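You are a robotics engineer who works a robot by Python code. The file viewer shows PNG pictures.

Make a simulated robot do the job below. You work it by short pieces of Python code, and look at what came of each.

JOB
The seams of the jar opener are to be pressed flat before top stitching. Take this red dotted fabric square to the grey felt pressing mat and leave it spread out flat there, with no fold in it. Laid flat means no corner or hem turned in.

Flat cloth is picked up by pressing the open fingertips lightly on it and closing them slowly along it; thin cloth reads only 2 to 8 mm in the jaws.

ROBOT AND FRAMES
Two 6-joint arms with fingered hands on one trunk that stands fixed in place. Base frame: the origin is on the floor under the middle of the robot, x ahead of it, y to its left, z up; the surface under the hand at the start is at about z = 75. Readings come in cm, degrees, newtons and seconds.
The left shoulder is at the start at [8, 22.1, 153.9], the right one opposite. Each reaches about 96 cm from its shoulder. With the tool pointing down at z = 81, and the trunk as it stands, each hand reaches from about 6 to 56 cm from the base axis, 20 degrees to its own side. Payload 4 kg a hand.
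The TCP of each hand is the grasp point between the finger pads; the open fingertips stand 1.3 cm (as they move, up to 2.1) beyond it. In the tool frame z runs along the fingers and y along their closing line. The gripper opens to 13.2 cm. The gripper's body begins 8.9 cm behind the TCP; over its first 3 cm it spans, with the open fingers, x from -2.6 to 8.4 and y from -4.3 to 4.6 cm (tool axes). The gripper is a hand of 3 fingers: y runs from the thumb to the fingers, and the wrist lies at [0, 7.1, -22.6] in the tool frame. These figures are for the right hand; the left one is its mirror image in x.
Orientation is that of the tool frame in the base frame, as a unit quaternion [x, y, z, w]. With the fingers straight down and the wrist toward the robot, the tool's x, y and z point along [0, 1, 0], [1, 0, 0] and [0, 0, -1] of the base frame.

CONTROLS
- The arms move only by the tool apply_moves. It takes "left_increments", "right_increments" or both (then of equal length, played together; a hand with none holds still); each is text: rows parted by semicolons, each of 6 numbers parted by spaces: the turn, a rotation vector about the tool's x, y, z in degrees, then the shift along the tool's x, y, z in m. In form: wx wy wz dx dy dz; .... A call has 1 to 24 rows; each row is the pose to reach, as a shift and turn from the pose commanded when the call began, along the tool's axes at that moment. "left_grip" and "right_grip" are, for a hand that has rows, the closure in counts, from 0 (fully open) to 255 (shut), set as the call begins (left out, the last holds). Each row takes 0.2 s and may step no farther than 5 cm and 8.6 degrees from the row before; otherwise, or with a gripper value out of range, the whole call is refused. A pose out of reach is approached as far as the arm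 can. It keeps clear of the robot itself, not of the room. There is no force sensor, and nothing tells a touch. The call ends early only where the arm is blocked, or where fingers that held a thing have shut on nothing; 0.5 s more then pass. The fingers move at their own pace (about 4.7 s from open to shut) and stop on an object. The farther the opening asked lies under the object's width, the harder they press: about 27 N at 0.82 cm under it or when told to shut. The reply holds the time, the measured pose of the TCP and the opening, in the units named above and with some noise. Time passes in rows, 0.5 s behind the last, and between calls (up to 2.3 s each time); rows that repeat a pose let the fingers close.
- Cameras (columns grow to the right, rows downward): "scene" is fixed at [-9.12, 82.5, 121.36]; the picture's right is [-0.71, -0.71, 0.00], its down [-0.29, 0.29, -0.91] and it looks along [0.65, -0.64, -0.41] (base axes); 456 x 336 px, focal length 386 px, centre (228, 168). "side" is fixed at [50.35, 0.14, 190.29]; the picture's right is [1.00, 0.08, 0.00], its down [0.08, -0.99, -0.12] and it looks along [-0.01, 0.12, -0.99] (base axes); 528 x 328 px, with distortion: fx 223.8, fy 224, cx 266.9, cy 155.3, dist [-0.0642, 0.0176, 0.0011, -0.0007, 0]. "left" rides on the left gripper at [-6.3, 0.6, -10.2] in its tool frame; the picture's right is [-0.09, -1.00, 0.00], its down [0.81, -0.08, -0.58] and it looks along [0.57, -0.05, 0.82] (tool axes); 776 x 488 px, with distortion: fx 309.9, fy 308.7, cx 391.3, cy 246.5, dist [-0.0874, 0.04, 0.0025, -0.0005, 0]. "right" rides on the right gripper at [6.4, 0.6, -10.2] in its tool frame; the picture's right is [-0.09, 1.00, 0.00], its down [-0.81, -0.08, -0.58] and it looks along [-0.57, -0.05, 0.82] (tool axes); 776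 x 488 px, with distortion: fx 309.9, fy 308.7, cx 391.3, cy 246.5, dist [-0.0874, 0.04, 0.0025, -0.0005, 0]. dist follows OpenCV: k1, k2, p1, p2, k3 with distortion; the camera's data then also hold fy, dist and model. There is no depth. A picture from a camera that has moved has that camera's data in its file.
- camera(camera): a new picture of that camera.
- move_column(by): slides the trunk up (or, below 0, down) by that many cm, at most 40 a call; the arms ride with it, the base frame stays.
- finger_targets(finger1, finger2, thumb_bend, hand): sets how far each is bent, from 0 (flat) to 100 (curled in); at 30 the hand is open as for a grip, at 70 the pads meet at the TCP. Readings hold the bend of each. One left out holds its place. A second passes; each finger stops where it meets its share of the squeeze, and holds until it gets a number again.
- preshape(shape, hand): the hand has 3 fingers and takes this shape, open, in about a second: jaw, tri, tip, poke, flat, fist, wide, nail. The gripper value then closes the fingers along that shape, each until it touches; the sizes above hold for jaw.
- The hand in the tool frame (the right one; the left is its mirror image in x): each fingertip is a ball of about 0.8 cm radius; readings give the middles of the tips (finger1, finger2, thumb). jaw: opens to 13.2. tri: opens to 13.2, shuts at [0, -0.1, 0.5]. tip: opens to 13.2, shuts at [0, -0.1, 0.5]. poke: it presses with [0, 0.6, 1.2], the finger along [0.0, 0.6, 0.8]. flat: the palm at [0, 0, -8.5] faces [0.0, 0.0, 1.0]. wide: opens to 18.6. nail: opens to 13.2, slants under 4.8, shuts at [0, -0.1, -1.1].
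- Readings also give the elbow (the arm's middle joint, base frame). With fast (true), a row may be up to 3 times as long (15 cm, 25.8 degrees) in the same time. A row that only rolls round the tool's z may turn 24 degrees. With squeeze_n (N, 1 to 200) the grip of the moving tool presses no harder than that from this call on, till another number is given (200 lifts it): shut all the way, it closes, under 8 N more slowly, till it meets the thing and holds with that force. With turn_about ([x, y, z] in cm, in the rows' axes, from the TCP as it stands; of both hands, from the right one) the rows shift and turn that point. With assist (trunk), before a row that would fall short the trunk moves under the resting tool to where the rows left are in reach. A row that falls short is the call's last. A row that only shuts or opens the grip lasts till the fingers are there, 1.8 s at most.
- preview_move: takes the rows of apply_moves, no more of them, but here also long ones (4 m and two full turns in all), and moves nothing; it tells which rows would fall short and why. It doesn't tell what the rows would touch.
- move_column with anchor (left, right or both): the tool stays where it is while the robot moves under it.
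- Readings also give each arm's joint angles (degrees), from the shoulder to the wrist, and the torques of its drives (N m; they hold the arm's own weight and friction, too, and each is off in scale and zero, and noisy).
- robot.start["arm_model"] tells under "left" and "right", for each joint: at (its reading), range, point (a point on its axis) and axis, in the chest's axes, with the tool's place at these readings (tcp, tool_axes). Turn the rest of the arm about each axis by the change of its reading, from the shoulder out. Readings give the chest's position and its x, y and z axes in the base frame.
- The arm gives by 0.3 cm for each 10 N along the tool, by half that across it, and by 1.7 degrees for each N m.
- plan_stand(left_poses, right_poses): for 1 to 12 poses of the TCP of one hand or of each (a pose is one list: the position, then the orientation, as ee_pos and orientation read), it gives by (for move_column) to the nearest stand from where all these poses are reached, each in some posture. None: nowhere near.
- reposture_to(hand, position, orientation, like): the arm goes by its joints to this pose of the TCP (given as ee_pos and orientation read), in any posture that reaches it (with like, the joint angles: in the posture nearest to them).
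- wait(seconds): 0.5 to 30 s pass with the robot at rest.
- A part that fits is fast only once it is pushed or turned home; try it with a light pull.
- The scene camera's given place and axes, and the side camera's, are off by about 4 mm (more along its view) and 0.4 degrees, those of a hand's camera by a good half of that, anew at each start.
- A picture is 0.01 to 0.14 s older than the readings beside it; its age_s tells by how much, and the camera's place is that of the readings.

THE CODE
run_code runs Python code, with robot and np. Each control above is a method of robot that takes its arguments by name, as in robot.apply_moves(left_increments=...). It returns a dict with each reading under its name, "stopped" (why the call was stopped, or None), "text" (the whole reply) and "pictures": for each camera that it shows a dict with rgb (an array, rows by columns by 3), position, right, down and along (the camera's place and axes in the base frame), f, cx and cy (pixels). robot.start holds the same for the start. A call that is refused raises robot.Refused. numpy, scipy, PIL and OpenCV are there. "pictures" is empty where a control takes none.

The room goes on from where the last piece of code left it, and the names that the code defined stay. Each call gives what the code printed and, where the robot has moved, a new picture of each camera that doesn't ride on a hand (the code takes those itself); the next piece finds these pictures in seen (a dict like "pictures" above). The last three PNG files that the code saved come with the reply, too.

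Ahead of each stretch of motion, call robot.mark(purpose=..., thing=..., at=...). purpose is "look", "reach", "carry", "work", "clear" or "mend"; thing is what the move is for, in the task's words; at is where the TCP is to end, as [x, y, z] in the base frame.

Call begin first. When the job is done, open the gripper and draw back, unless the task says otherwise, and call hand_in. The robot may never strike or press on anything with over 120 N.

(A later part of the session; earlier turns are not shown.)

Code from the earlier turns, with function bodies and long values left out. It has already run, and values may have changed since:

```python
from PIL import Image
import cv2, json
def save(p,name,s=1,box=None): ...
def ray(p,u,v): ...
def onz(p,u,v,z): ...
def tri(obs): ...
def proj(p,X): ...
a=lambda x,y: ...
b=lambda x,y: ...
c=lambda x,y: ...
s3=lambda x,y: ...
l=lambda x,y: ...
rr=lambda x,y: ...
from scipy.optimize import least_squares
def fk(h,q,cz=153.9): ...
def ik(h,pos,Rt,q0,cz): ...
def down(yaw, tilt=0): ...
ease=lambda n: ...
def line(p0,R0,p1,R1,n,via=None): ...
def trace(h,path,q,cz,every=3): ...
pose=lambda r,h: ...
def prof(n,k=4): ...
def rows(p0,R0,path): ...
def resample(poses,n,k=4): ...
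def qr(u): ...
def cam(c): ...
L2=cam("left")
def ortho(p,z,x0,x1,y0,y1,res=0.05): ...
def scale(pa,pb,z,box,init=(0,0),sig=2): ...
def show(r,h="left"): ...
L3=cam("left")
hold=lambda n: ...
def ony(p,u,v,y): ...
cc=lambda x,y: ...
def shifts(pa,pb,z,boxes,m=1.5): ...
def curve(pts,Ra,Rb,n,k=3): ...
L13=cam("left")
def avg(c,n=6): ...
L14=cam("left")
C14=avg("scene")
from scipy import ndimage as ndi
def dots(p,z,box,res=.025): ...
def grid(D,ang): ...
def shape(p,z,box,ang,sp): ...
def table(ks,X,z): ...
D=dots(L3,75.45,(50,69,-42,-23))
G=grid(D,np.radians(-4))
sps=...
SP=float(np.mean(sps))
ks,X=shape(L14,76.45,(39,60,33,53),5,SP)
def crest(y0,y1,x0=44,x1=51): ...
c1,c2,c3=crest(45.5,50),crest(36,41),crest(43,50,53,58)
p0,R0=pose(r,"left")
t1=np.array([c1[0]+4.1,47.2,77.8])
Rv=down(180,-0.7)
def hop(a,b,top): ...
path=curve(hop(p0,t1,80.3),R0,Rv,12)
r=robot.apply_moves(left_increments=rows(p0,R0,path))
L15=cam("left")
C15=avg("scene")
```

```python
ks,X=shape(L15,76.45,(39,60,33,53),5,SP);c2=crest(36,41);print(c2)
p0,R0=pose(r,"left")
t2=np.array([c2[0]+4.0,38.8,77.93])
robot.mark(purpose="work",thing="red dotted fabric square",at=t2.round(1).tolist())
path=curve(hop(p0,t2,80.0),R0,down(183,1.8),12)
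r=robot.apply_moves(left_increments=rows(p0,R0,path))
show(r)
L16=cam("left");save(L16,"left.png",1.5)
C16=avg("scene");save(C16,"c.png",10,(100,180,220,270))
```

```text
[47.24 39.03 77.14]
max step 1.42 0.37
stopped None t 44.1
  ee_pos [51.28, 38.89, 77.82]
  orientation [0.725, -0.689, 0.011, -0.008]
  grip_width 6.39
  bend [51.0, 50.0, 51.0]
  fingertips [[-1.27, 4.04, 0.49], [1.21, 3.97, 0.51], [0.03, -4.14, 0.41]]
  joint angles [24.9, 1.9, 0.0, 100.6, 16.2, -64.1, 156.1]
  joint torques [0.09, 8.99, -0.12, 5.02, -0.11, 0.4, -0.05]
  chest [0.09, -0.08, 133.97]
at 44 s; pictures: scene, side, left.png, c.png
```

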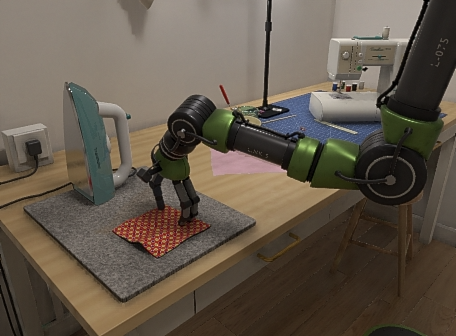

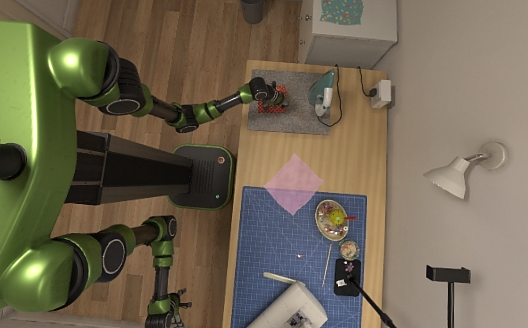

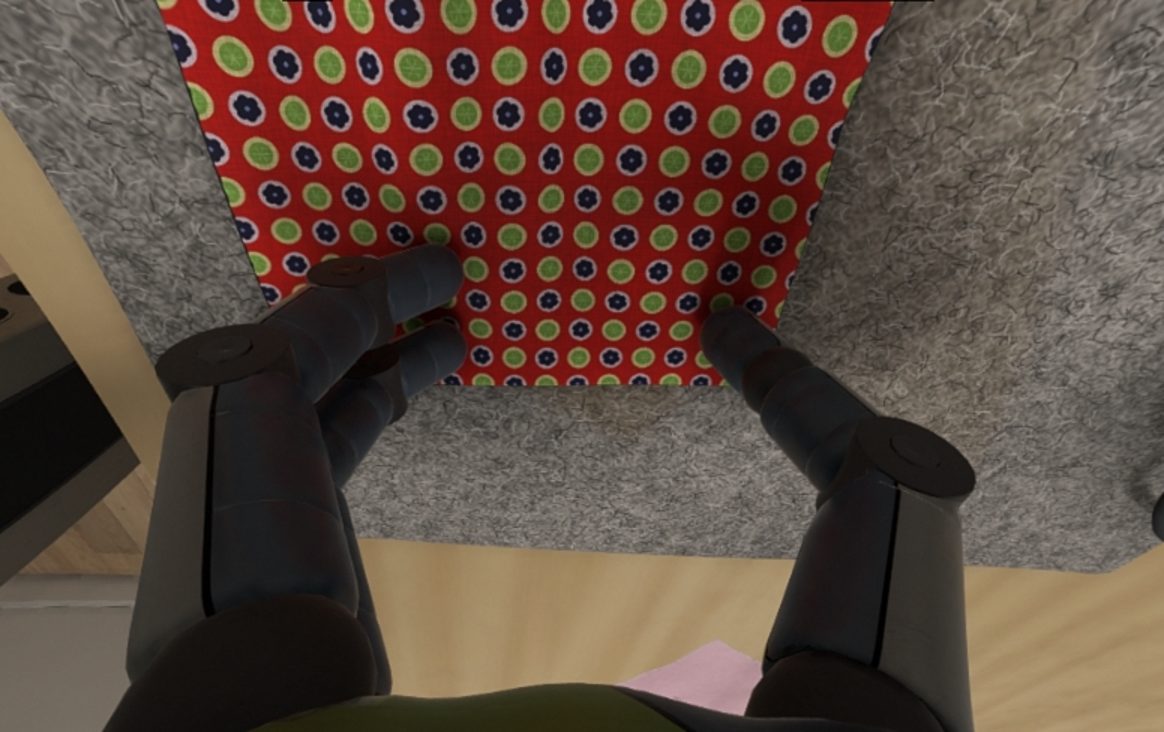

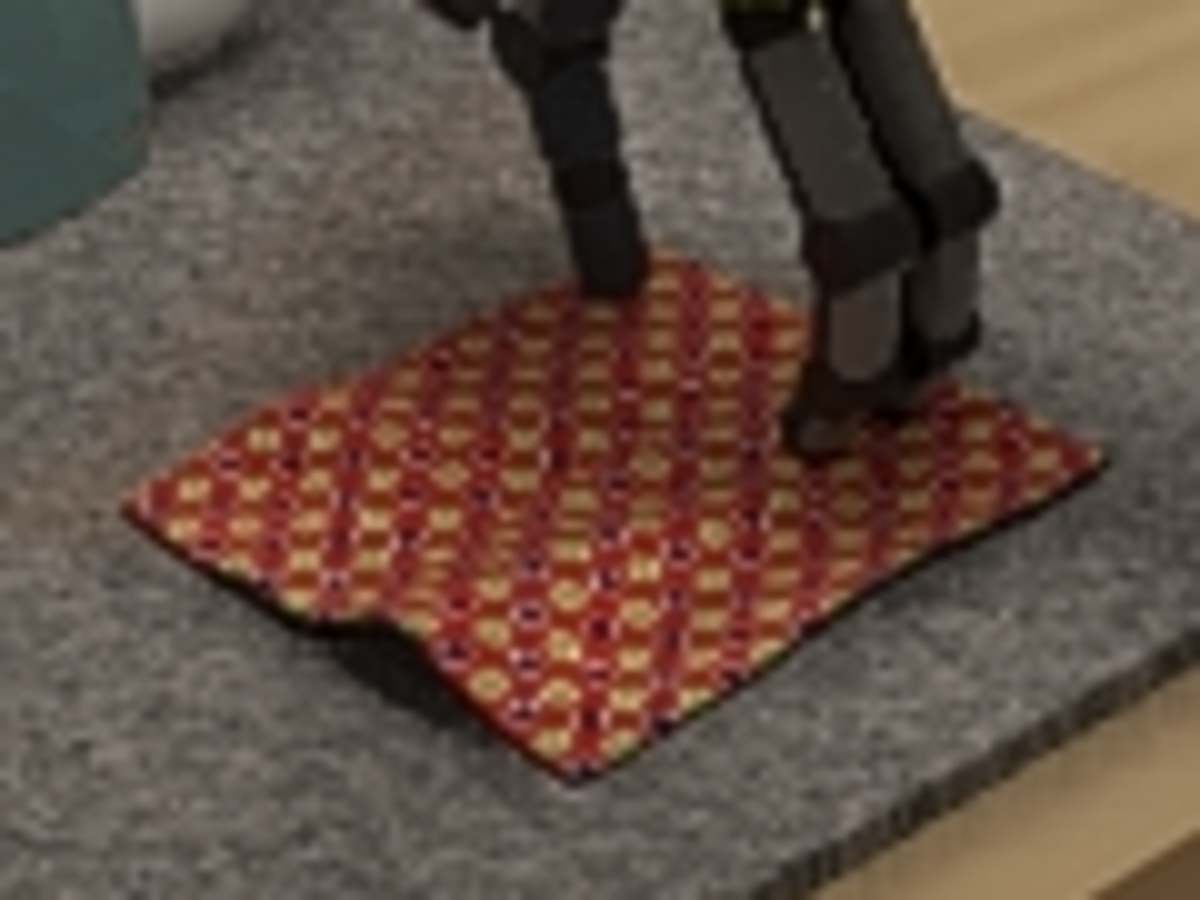

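```python
A=ortho(L2,75.45,51,68.5,-41.3,-23.8,.025)
A=np.rot90(A,1)
B=ortho(L15,76.4,40.5,58,34.8,52.3,.025)
C_=ortho(L16,76.4,40.5,58,34.8,52.3,.025)
n=min(A.shape[0],B.shape[0])
Image.fromarray(np.hstack([A[:n],B[:n]])).save("o.png")
Image.fromarray(ortho(L16,76.4,41,58,35,49,.0125)).save("o2.png")
save(L15,"z.png",6,(270,200,470,340))
```

```text
at 44 s; pictures: o.png, o2.png, z.png
```

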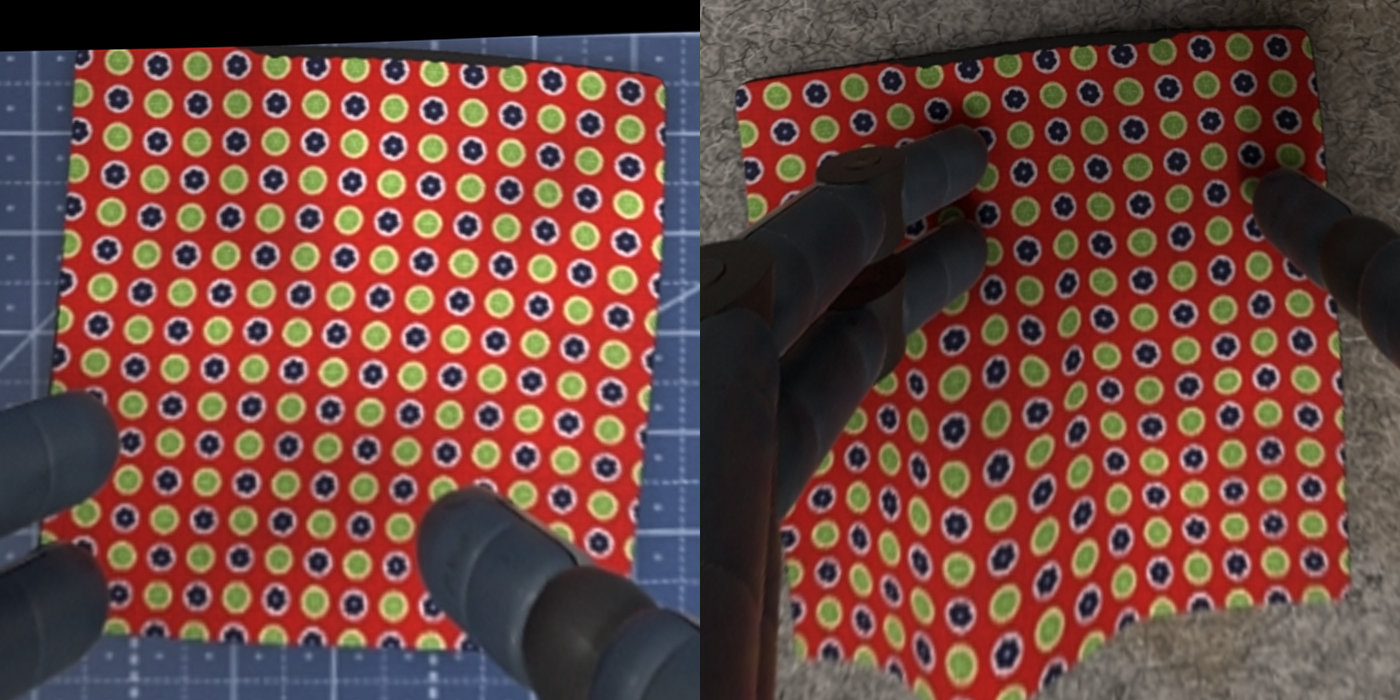

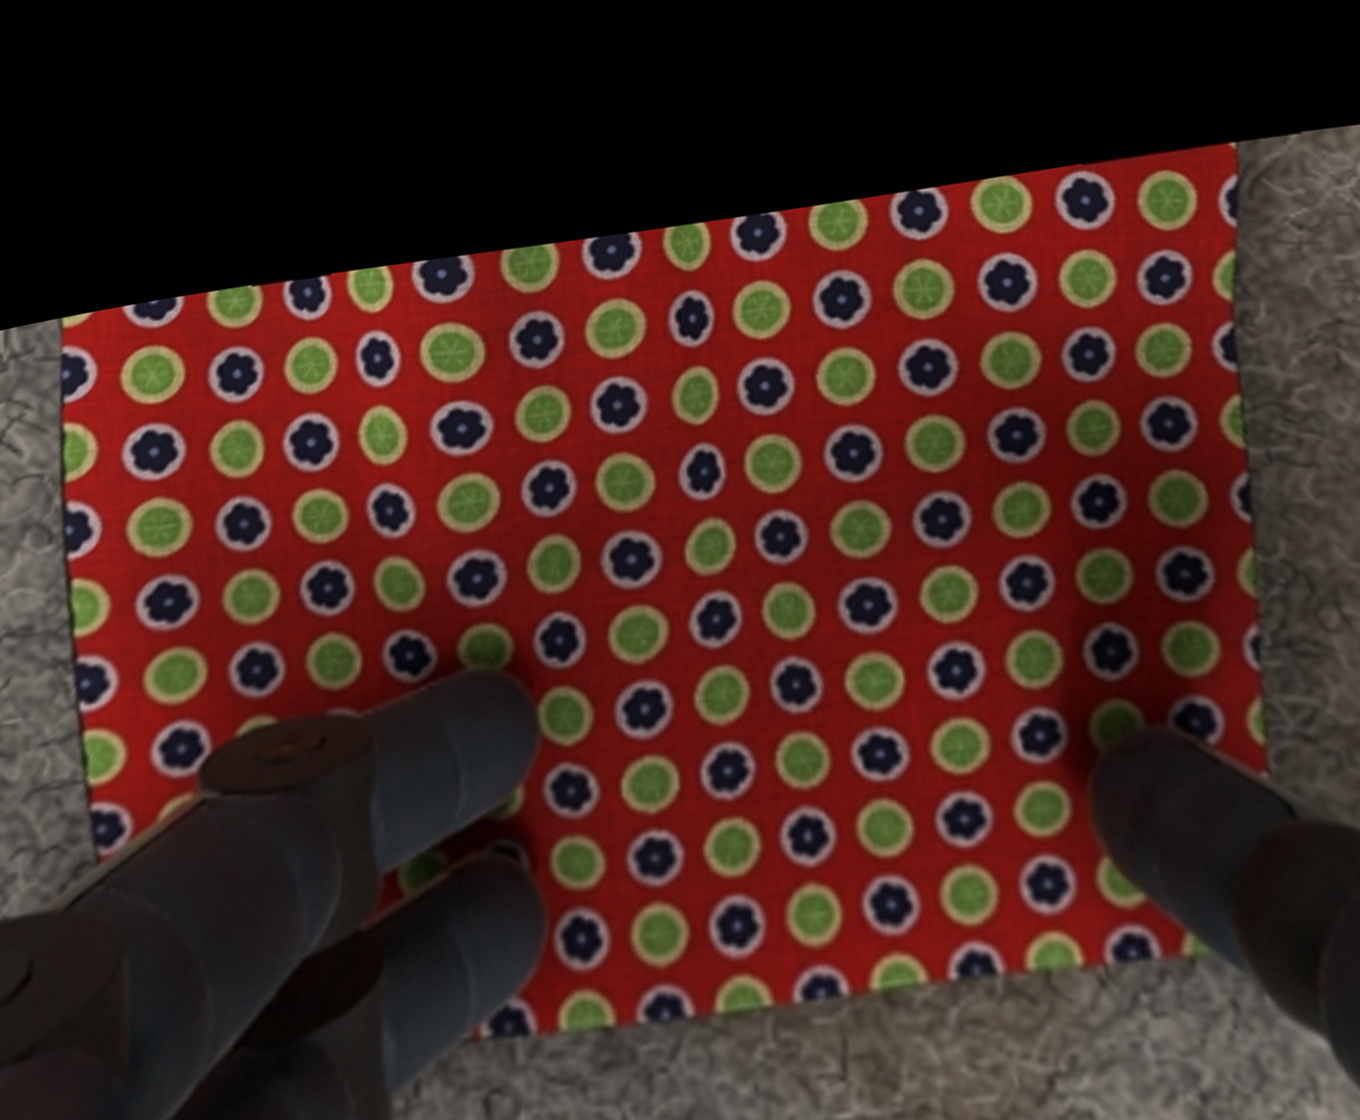

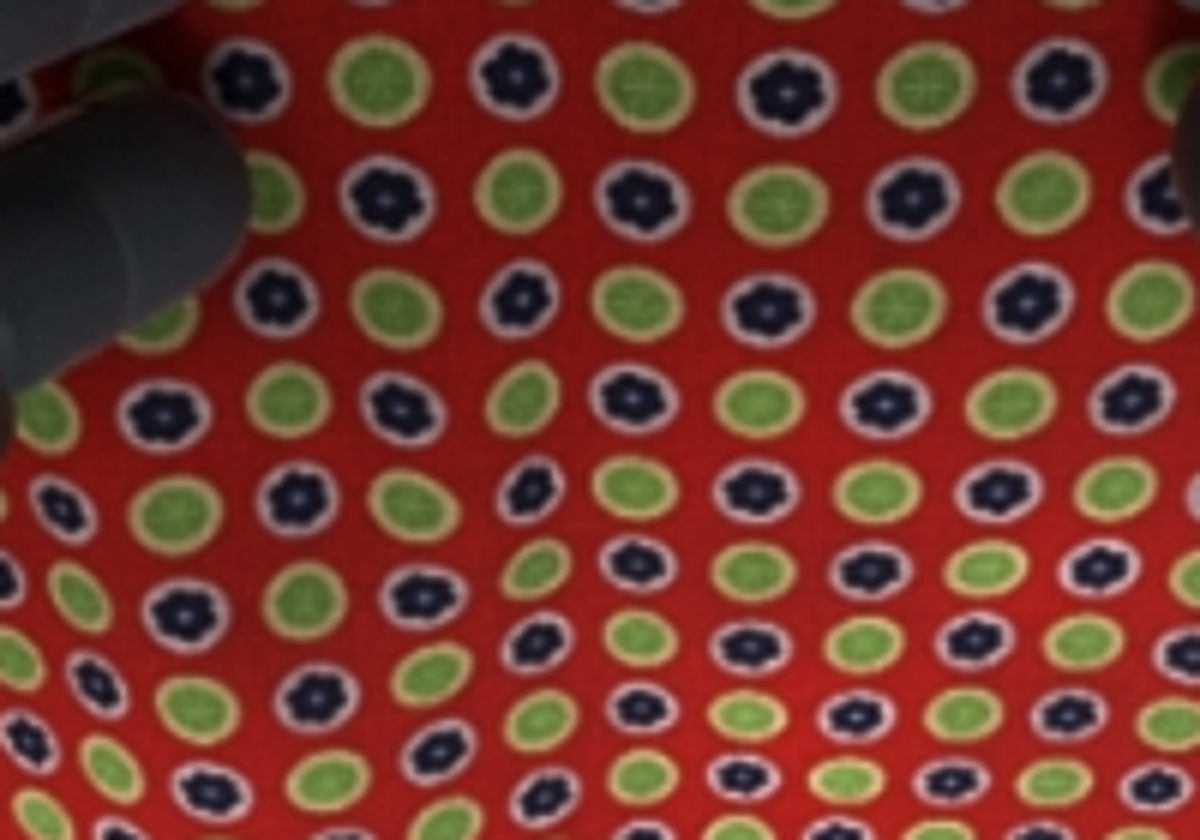

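```python
p0,R0=pose(r,"left")
t3=np.array([48.5,43.2,77.62])
robot.mark(purpose="work",thing="red dotted fabric square",at=t3.round(1).tolist())
path=curve(hop(p0,t3,79.8),R0,down(185,-0.7),11)
r=robot.apply_moves(left_increments=rows(p0,R0,path))
show(r)
L17=cam("left")
r=robot.apply_moves(left_increments=hold(3),left_grip=106)
show(r)
L18=cam("left");save(L18,"left.png",1.5)
C18=avg("scene");save(C18,"c.png",10,(100,180,220,270))
Image.fromarray(np.hstack([ortho(p,76.4,40.5,58,34.8,52.3,.025) for p in(L17,L18)])).save("o.png")
```

```text
max step 1.14 0.36
stopped None t 46.6
  ee_pos [48.44, 43.1, 77.83]
  orientation [0.738, -0.675, -0.003, 0.002]
  grip_width 6.37
  bend [51.0, 51.0, 51.0]
  fingertips [[-1.21, 3.99, 0.59], [1.21, 3.97, 0.51], [0.03, -4.14, 0.41]]
  joint angles [31.3, 1.9, 0.0, 100.9, 17.7, -67.1, 152.0]
  joint torques [-0.7, 8.26, -0.3, 4.48, -0.41, 0.47, -0.05]
  chest [0.09, -0.08, 133.97]
stopped None t 48.3
  ee_pos [48.42, 43.1, 77.8]
  orientation [0.738, -0.675, -0.004, 0.002]
  grip_width 5.46
  bend [53.0, 53.0, 53.0]
  fingertips [[-1.18, 3.42, 0.45], [1.22, 3.62, 0.53], [0.0, -3.39, 0.4]]
  joint angles [31.3, 1.9, 0.0, 100.8, 17.8, -67.1, 151.9]
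  joint torques [0.23, 8.61, 0.37, 4.18, -0.25, 0.4, -0.06]
  chest [0.07, -0.09, 133.96]
at 48 s; pictures: scene, side, left.png, c.png, o.png
```

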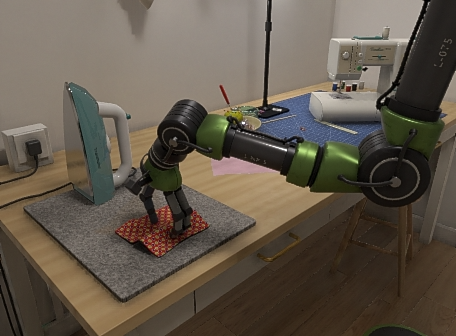

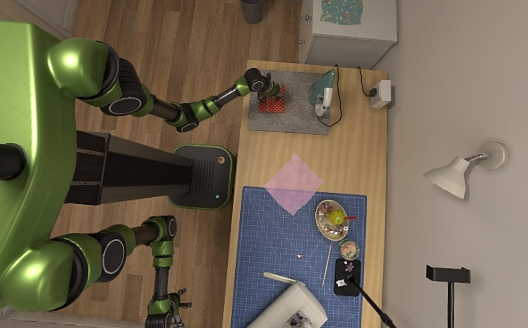

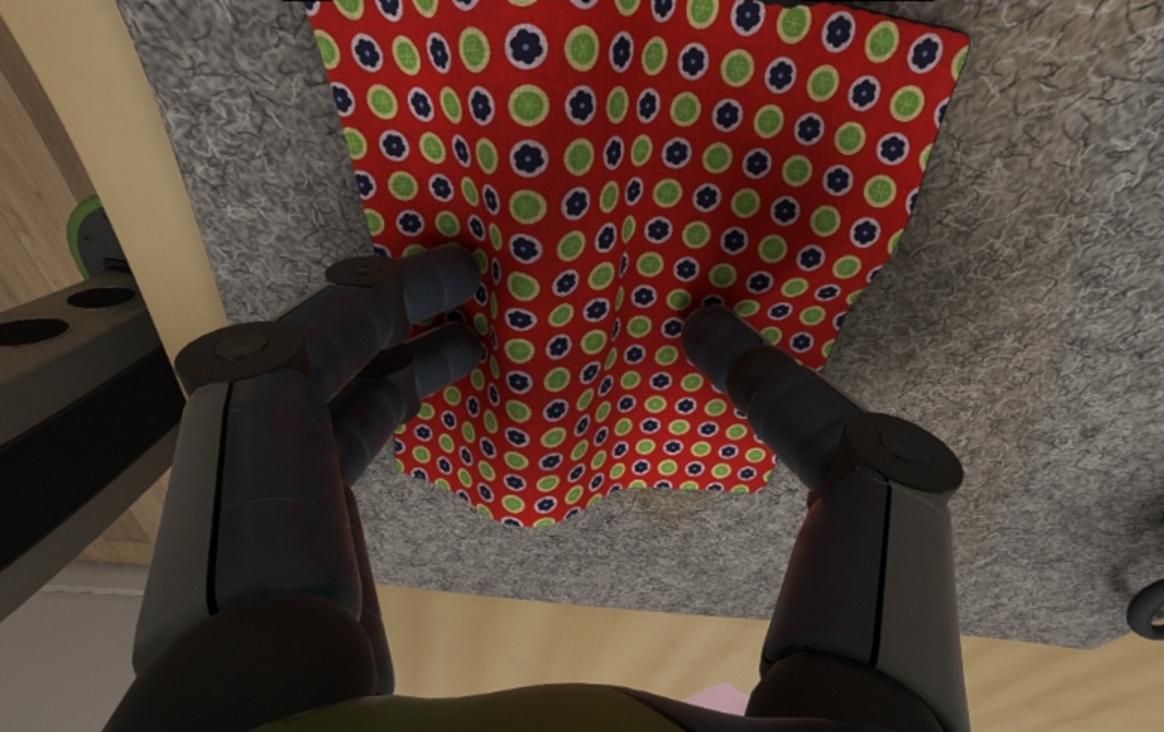

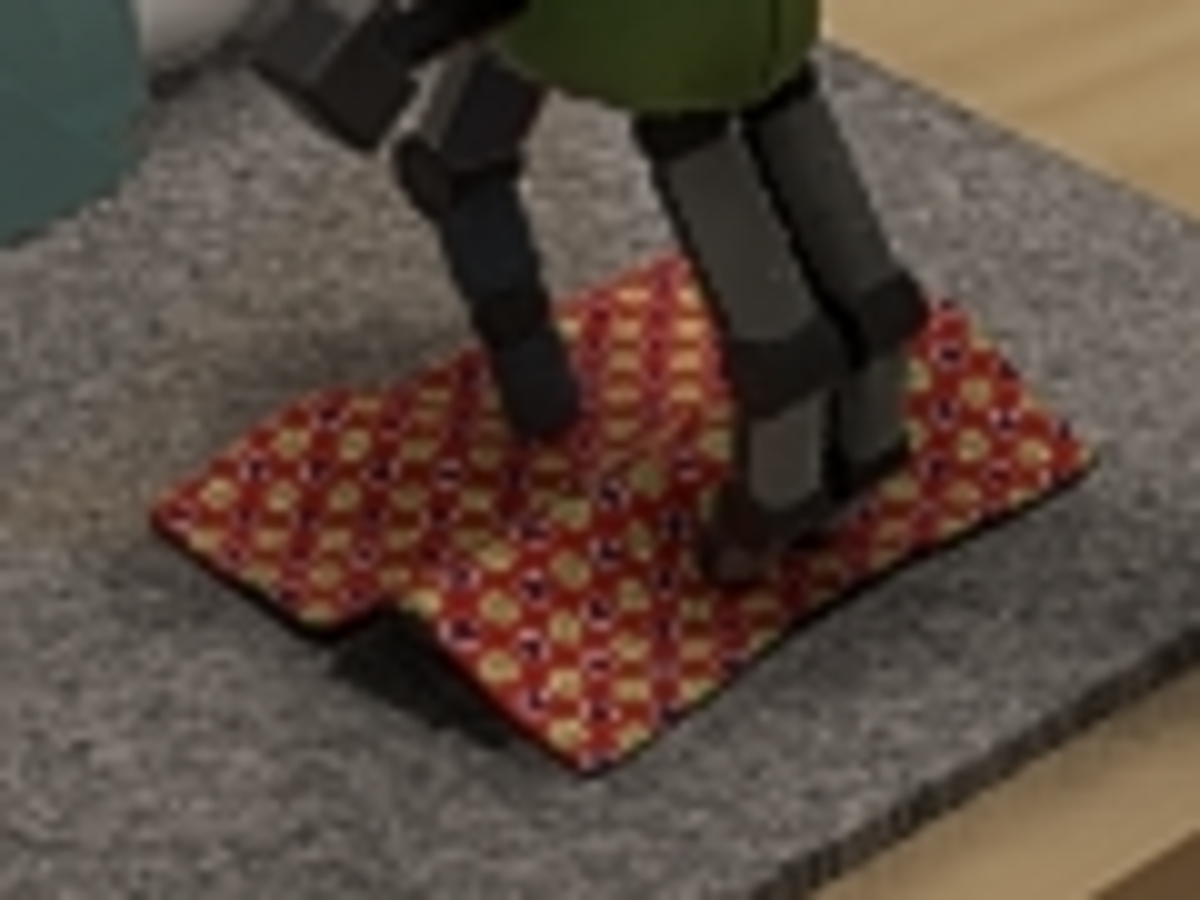

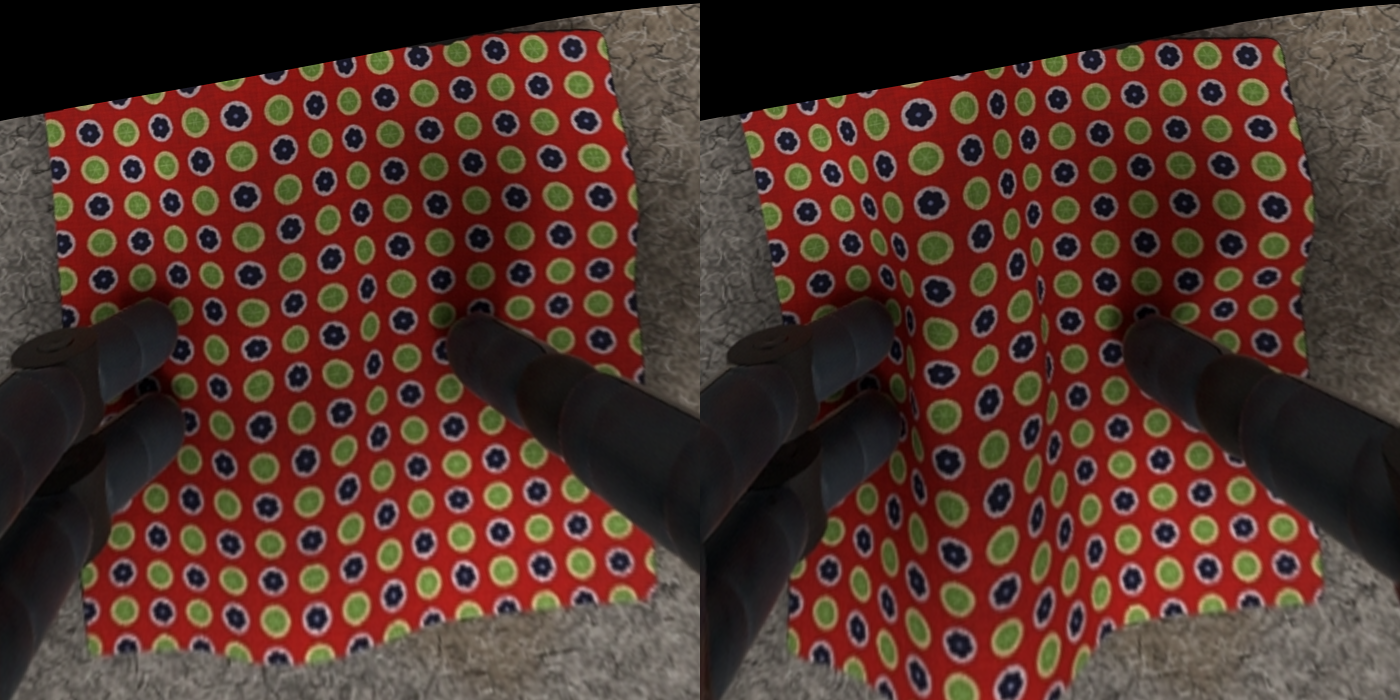

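```python
print(r["text"])
x=robot.camera(camera="left");print(x["text"]);save(x["pictures"]["left"],"left.png",1.5)
```

```text
time: 48.3
left_ee_pos: [48.42, 43.1, 77.8]
left_orientation: [0.738, -0.675, -0.004, 0.002]
left_grip_width: 5.46
left_shape: jaw
left_bend: [53.0, 53.0, 53.0]
left_fingertips: [[-1.18, 3.42, 0.45], [1.22, 3.62, 0.53], [0.0, -3.39, 0.4]]
left_joint angles: [31.3, 1.9, 0.0, 100.8, 17.8, -67.1, 151.9]
left_joint torques: [0.23, 8.61, 0.37, 4.18, -0.25, 0.4, -0.06]
left_elbow: [12.09, 24.63, 96.54]
right_ee_pos: [14.75, -62.64, 79.18]
right_orientation: [0.952, 0.085, 0.026, 0.293]
right_grip_width: 13.19
right_shape: jaw
right_bend: [30.0, 30.0, 30.0]
right_fingertips: [[1.19, 7.34, 0.39], [-1.22, 7.34, 0.47], [0.03, -7.47, 0.47]]
right_joint angles: [81.0, -5.3, 0.0, 110.9, -0.1, -111.4, -1.1]
right_joint torques: [-0.77, 6.17, 0.6, 3.2, 0.28, -0.49, -0.01]
right_elbow: [7.91, -22.4, 96.24]
left joints allow a turn about the tool's z of: [80.0, -10.0]
trunk travel left (down, up): [-59.2, 24.8]
chest position: [0.07, -0.09, 133.96]
chest axes: [[1.0, 0.0001, -0.0009], [-0.0001, 1.0, 0.0004], [0.0009, -0.0004, 1.0]]
taken
at 48 s; pictures: left.png
```

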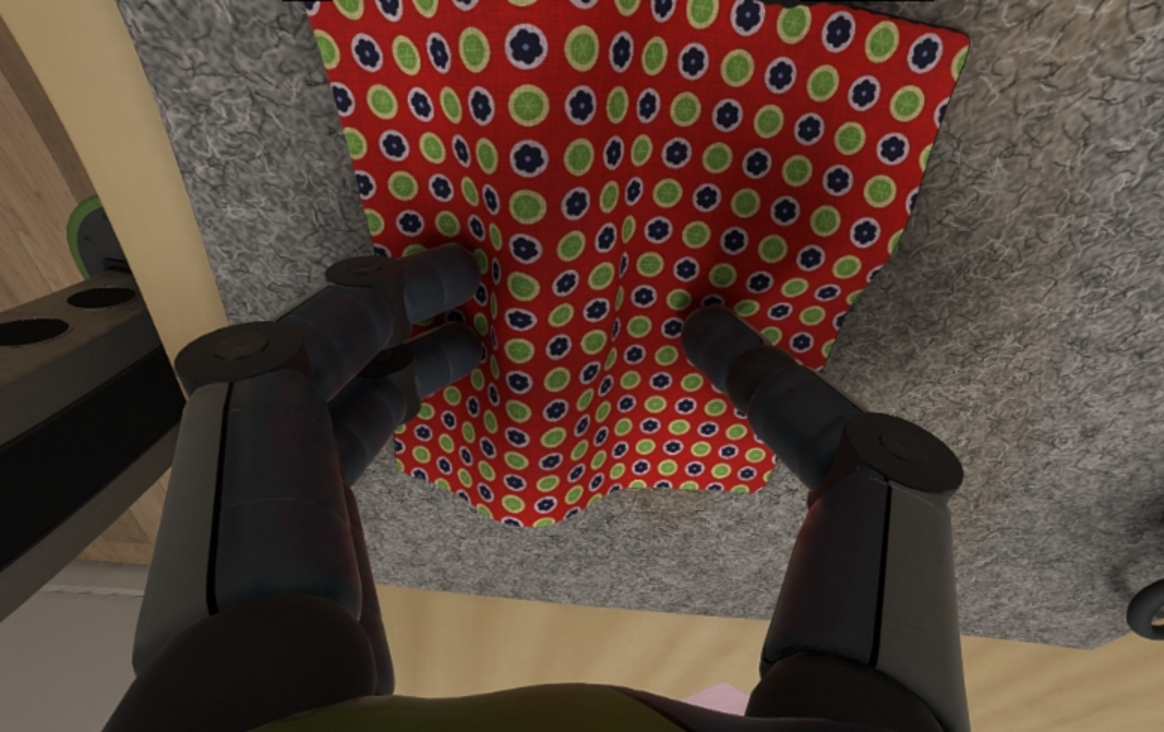

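```python
r=robot.wait(seconds=0.8);show(r)
L19=cam("left");save(L19,"left.png",1.5)
C19=avg("scene");save(C19,"c.png",10,(100,180,220,270))
```

```text
stopped None t 49.1
  ee_pos [48.42, 43.11, 77.84]
  orientation [0.737, -0.676, -0.002, 0.001]
  grip_width 5.25
  bend [54.0, 54.0, 54.0]
  fingertips [[-1.18, 3.42, 0.45], [1.18, 3.55, 0.51], [0.0, -3.39, 0.4]]
  joint angles [31.4, 1.8, 0.0, 100.9, 17.8, -67.0, 151.9]
  joint torques [0.29, 7.17, 0.23, 4.21, -0.18, 0.51, -0.07]
  chest [0.05, -0.1, 133.96]
at 49 s; pictures: scene, side, left.png, c.png
```

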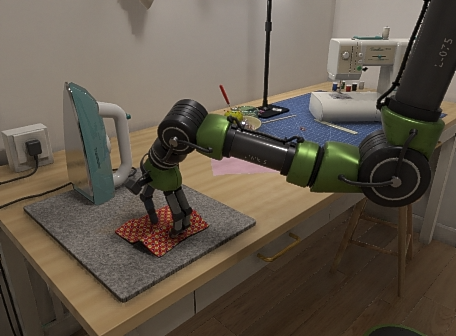

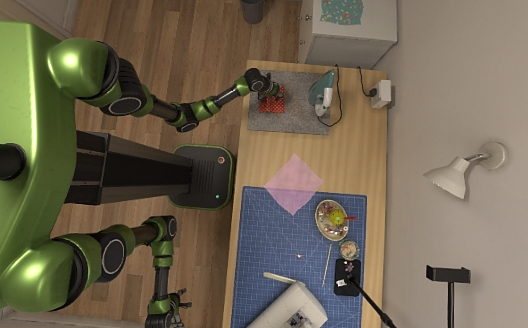

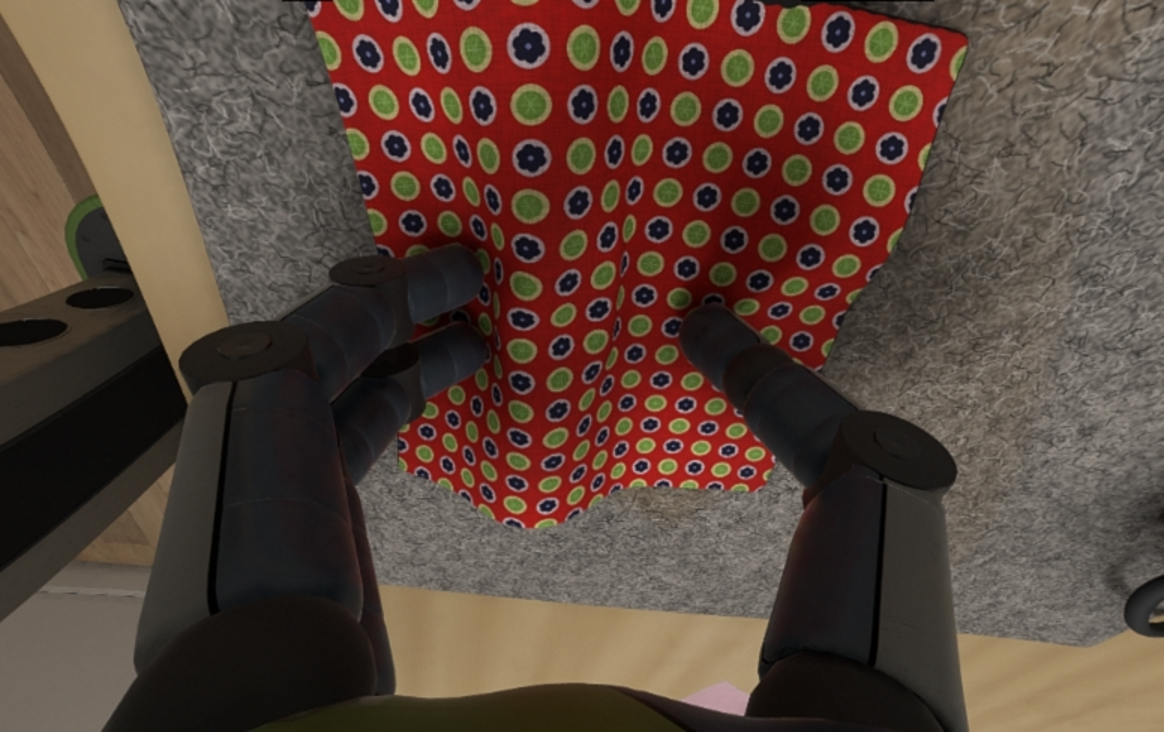

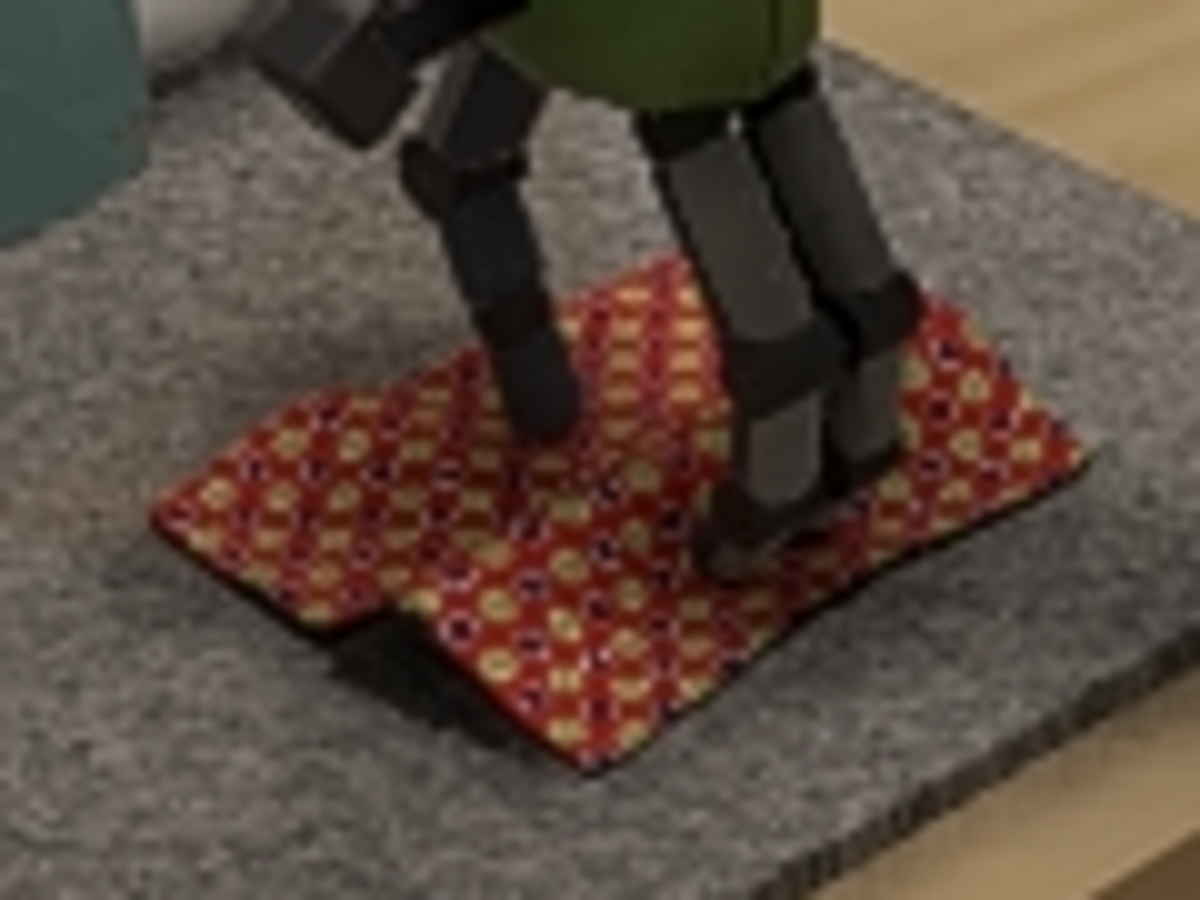

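```python
robot.mark(purpose="mend",thing="red dotted fabric square",at=[48.4,43.1,77.8])
r=robot.apply_moves(left_increments=hold(5),left_grip=102,squeeze_n=200)
show(r)
L20=cam("left");save(L20,"left.png",1.5)
C20=avg("scene");save(C20,"c.png",10,(100,180,220,270))
Image.fromarray(np.hstack([ortho(p,76.4,40.5,58,34.8,52.3,.025) for p in(L17,L20)])).save("o.png")
```

```text
stopped None t 51.3
  ee_pos [48.39, 43.09, 77.78]
  orientation [0.737, -0.676, -0.005, 0.003]
  grip_width 4.12
  bend [59.0, 57.0, 58.0]
  fingertips [[-1.23, 2.78, 0.51], [1.19, 2.87, 0.46], [0.02, -2.72, 0.34]]
  joint angles [31.3, 2.0, 0.0, 100.7, 17.6, -67.2, 152.0]
  joint torques [0.33, 7.93, -0.47, 4.47, -0.02, 0.73, -0.2]
  chest [0.08, -0.11, 134.01]
at 51 s; pictures: scene, side, left.png, c.png, o.png
```

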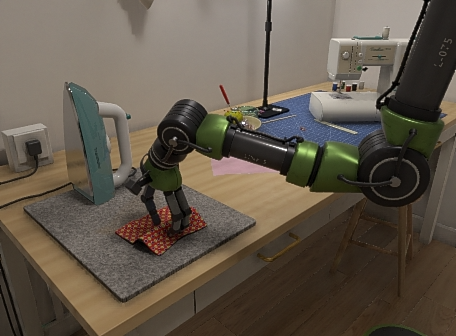

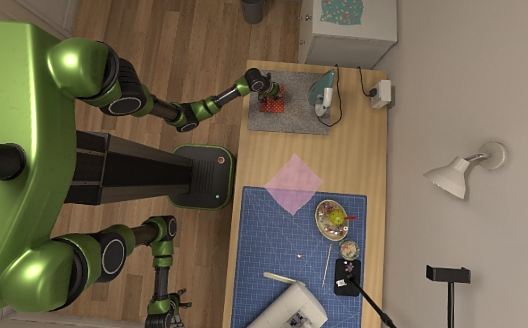

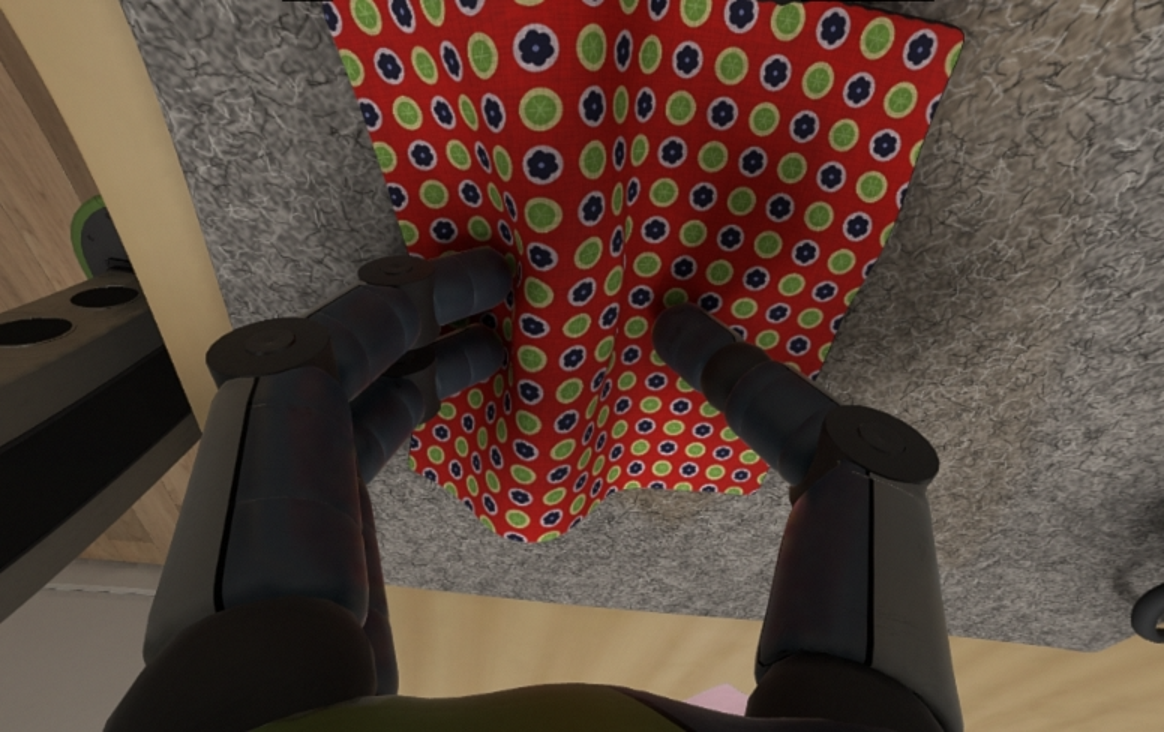

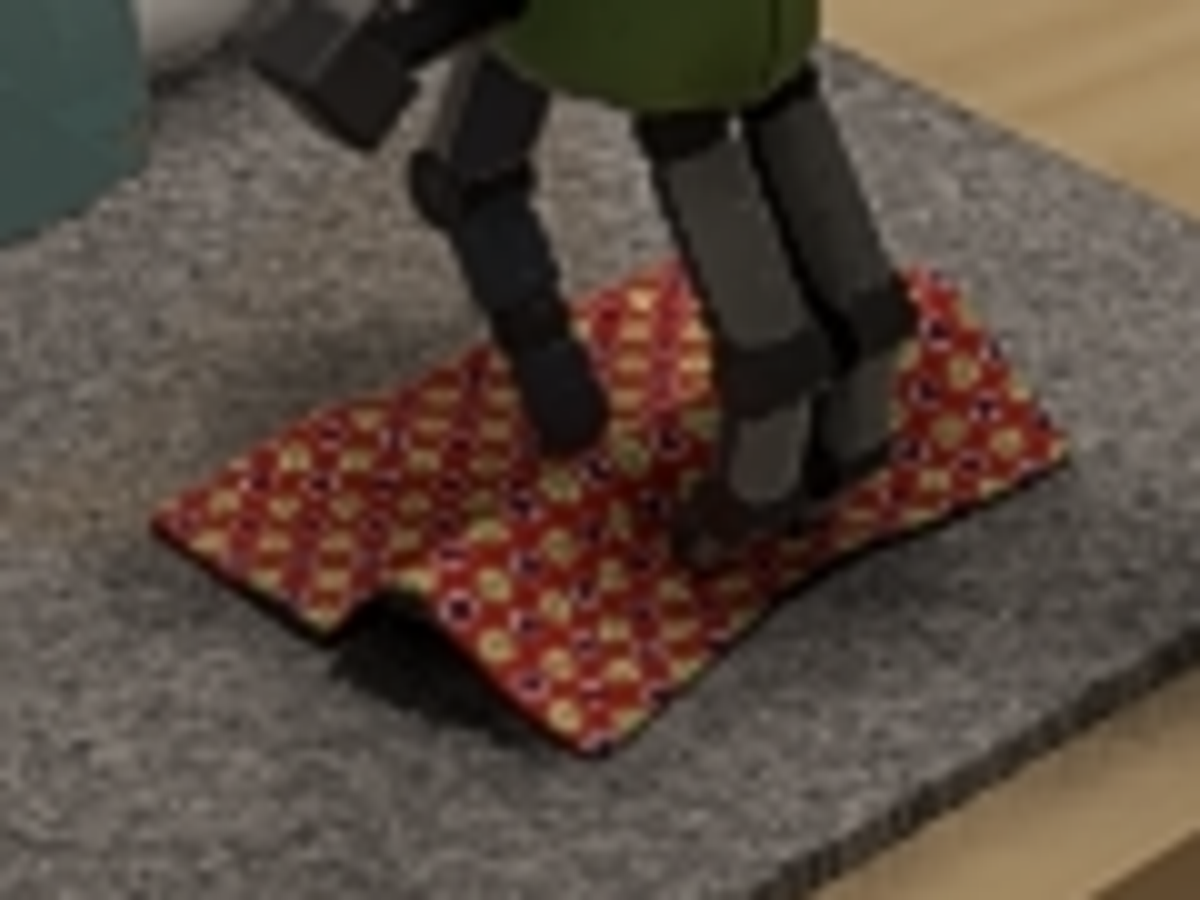

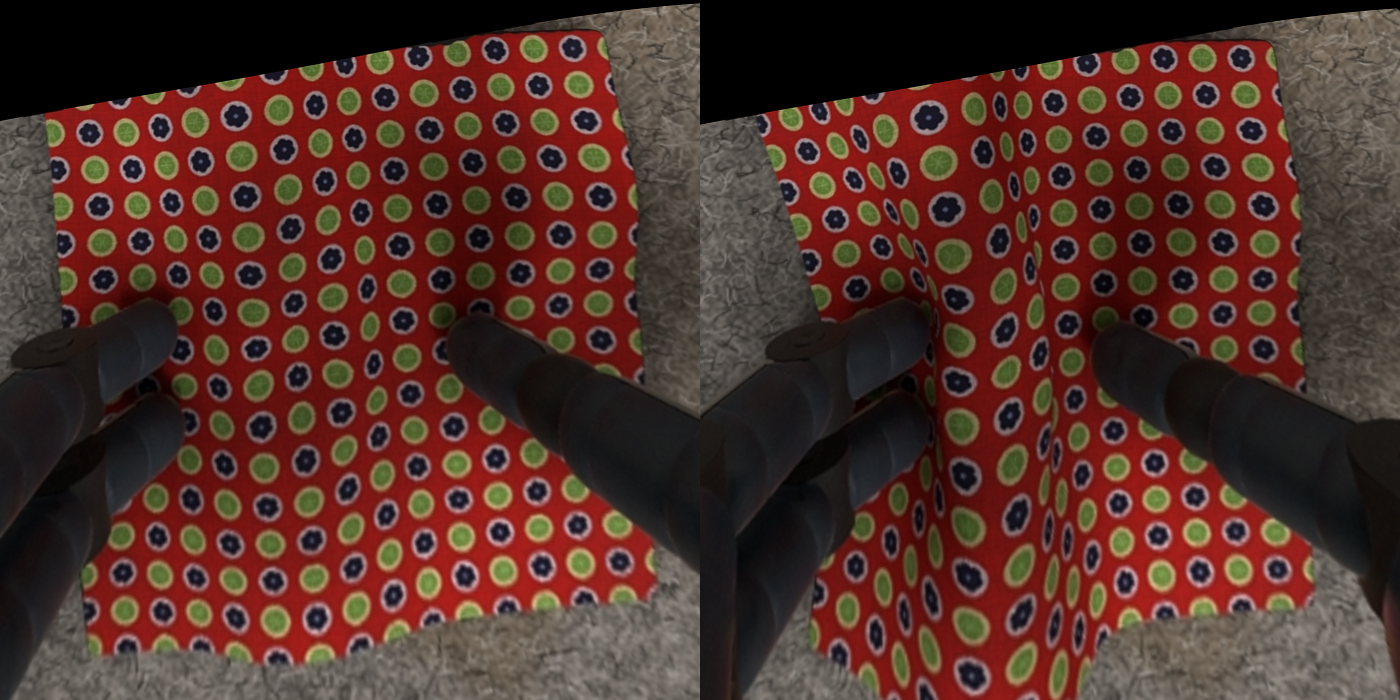

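```python
r=robot.apply_moves(left_increments="-0.5 0 0 0 0 0.0007; -1.0 0 0 0 0 0.0014")
show(r)
r=robot.finger_targets(thumb_bend=43,hand="left")
show(r)
L21=cam("left");save(L21,"left.png",1.5)
C21=avg("scene");save(C21,"c.png",10,(100,180,220,270))
Image.fromarray(np.hstack([ortho(p,76.4,41.5,59,34.8,52.3,.025) for p in(L17,L21)])).save("o.png")
```

```text
stopped None t 52.0
  ee_pos [48.41, 43.11, 77.78]
  orientation [0.737, -0.676, -0.011, 0.008]
  grip_width 4.06
  bend [58.0, 58.0, 57.0]
  fingertips [[-1.23, 2.78, 0.51], [1.19, 2.87, 0.46], [0.05, -2.85, 0.37]]
  joint angles [31.0, 2.5, 0.0, 100.3, 17.0, -68.0, 152.3]
  joint torques [-0.2, 8.14, 0.23, 3.63, -0.63, 0.46, -0.09]
  chest [0.09, -0.14, 134.01]
stopped None t 52.9
  ee_pos [48.32, 43.12, 77.87]
  orientation [0.737, -0.676, -0.009, 0.004]
  grip_width 5.72
  bend [58.0, 58.0, 49.0]
  fingertips [[-1.23, 2.78, 0.51], [1.17, 2.77, 0.55], [0.01, -4.41, 0.44]]
  joint angles [31.2, 2.2, 0.0, 100.5, 17.2, -67.7, 152.1]
  joint torques [-0.85, 8.43, -0.33, 2.87, 0.01, 0.94, -0.02]
  chest [-0.04, -0.22, 133.91]
at 53 s; pictures: scene, side, left.png, c.png, o.png
```

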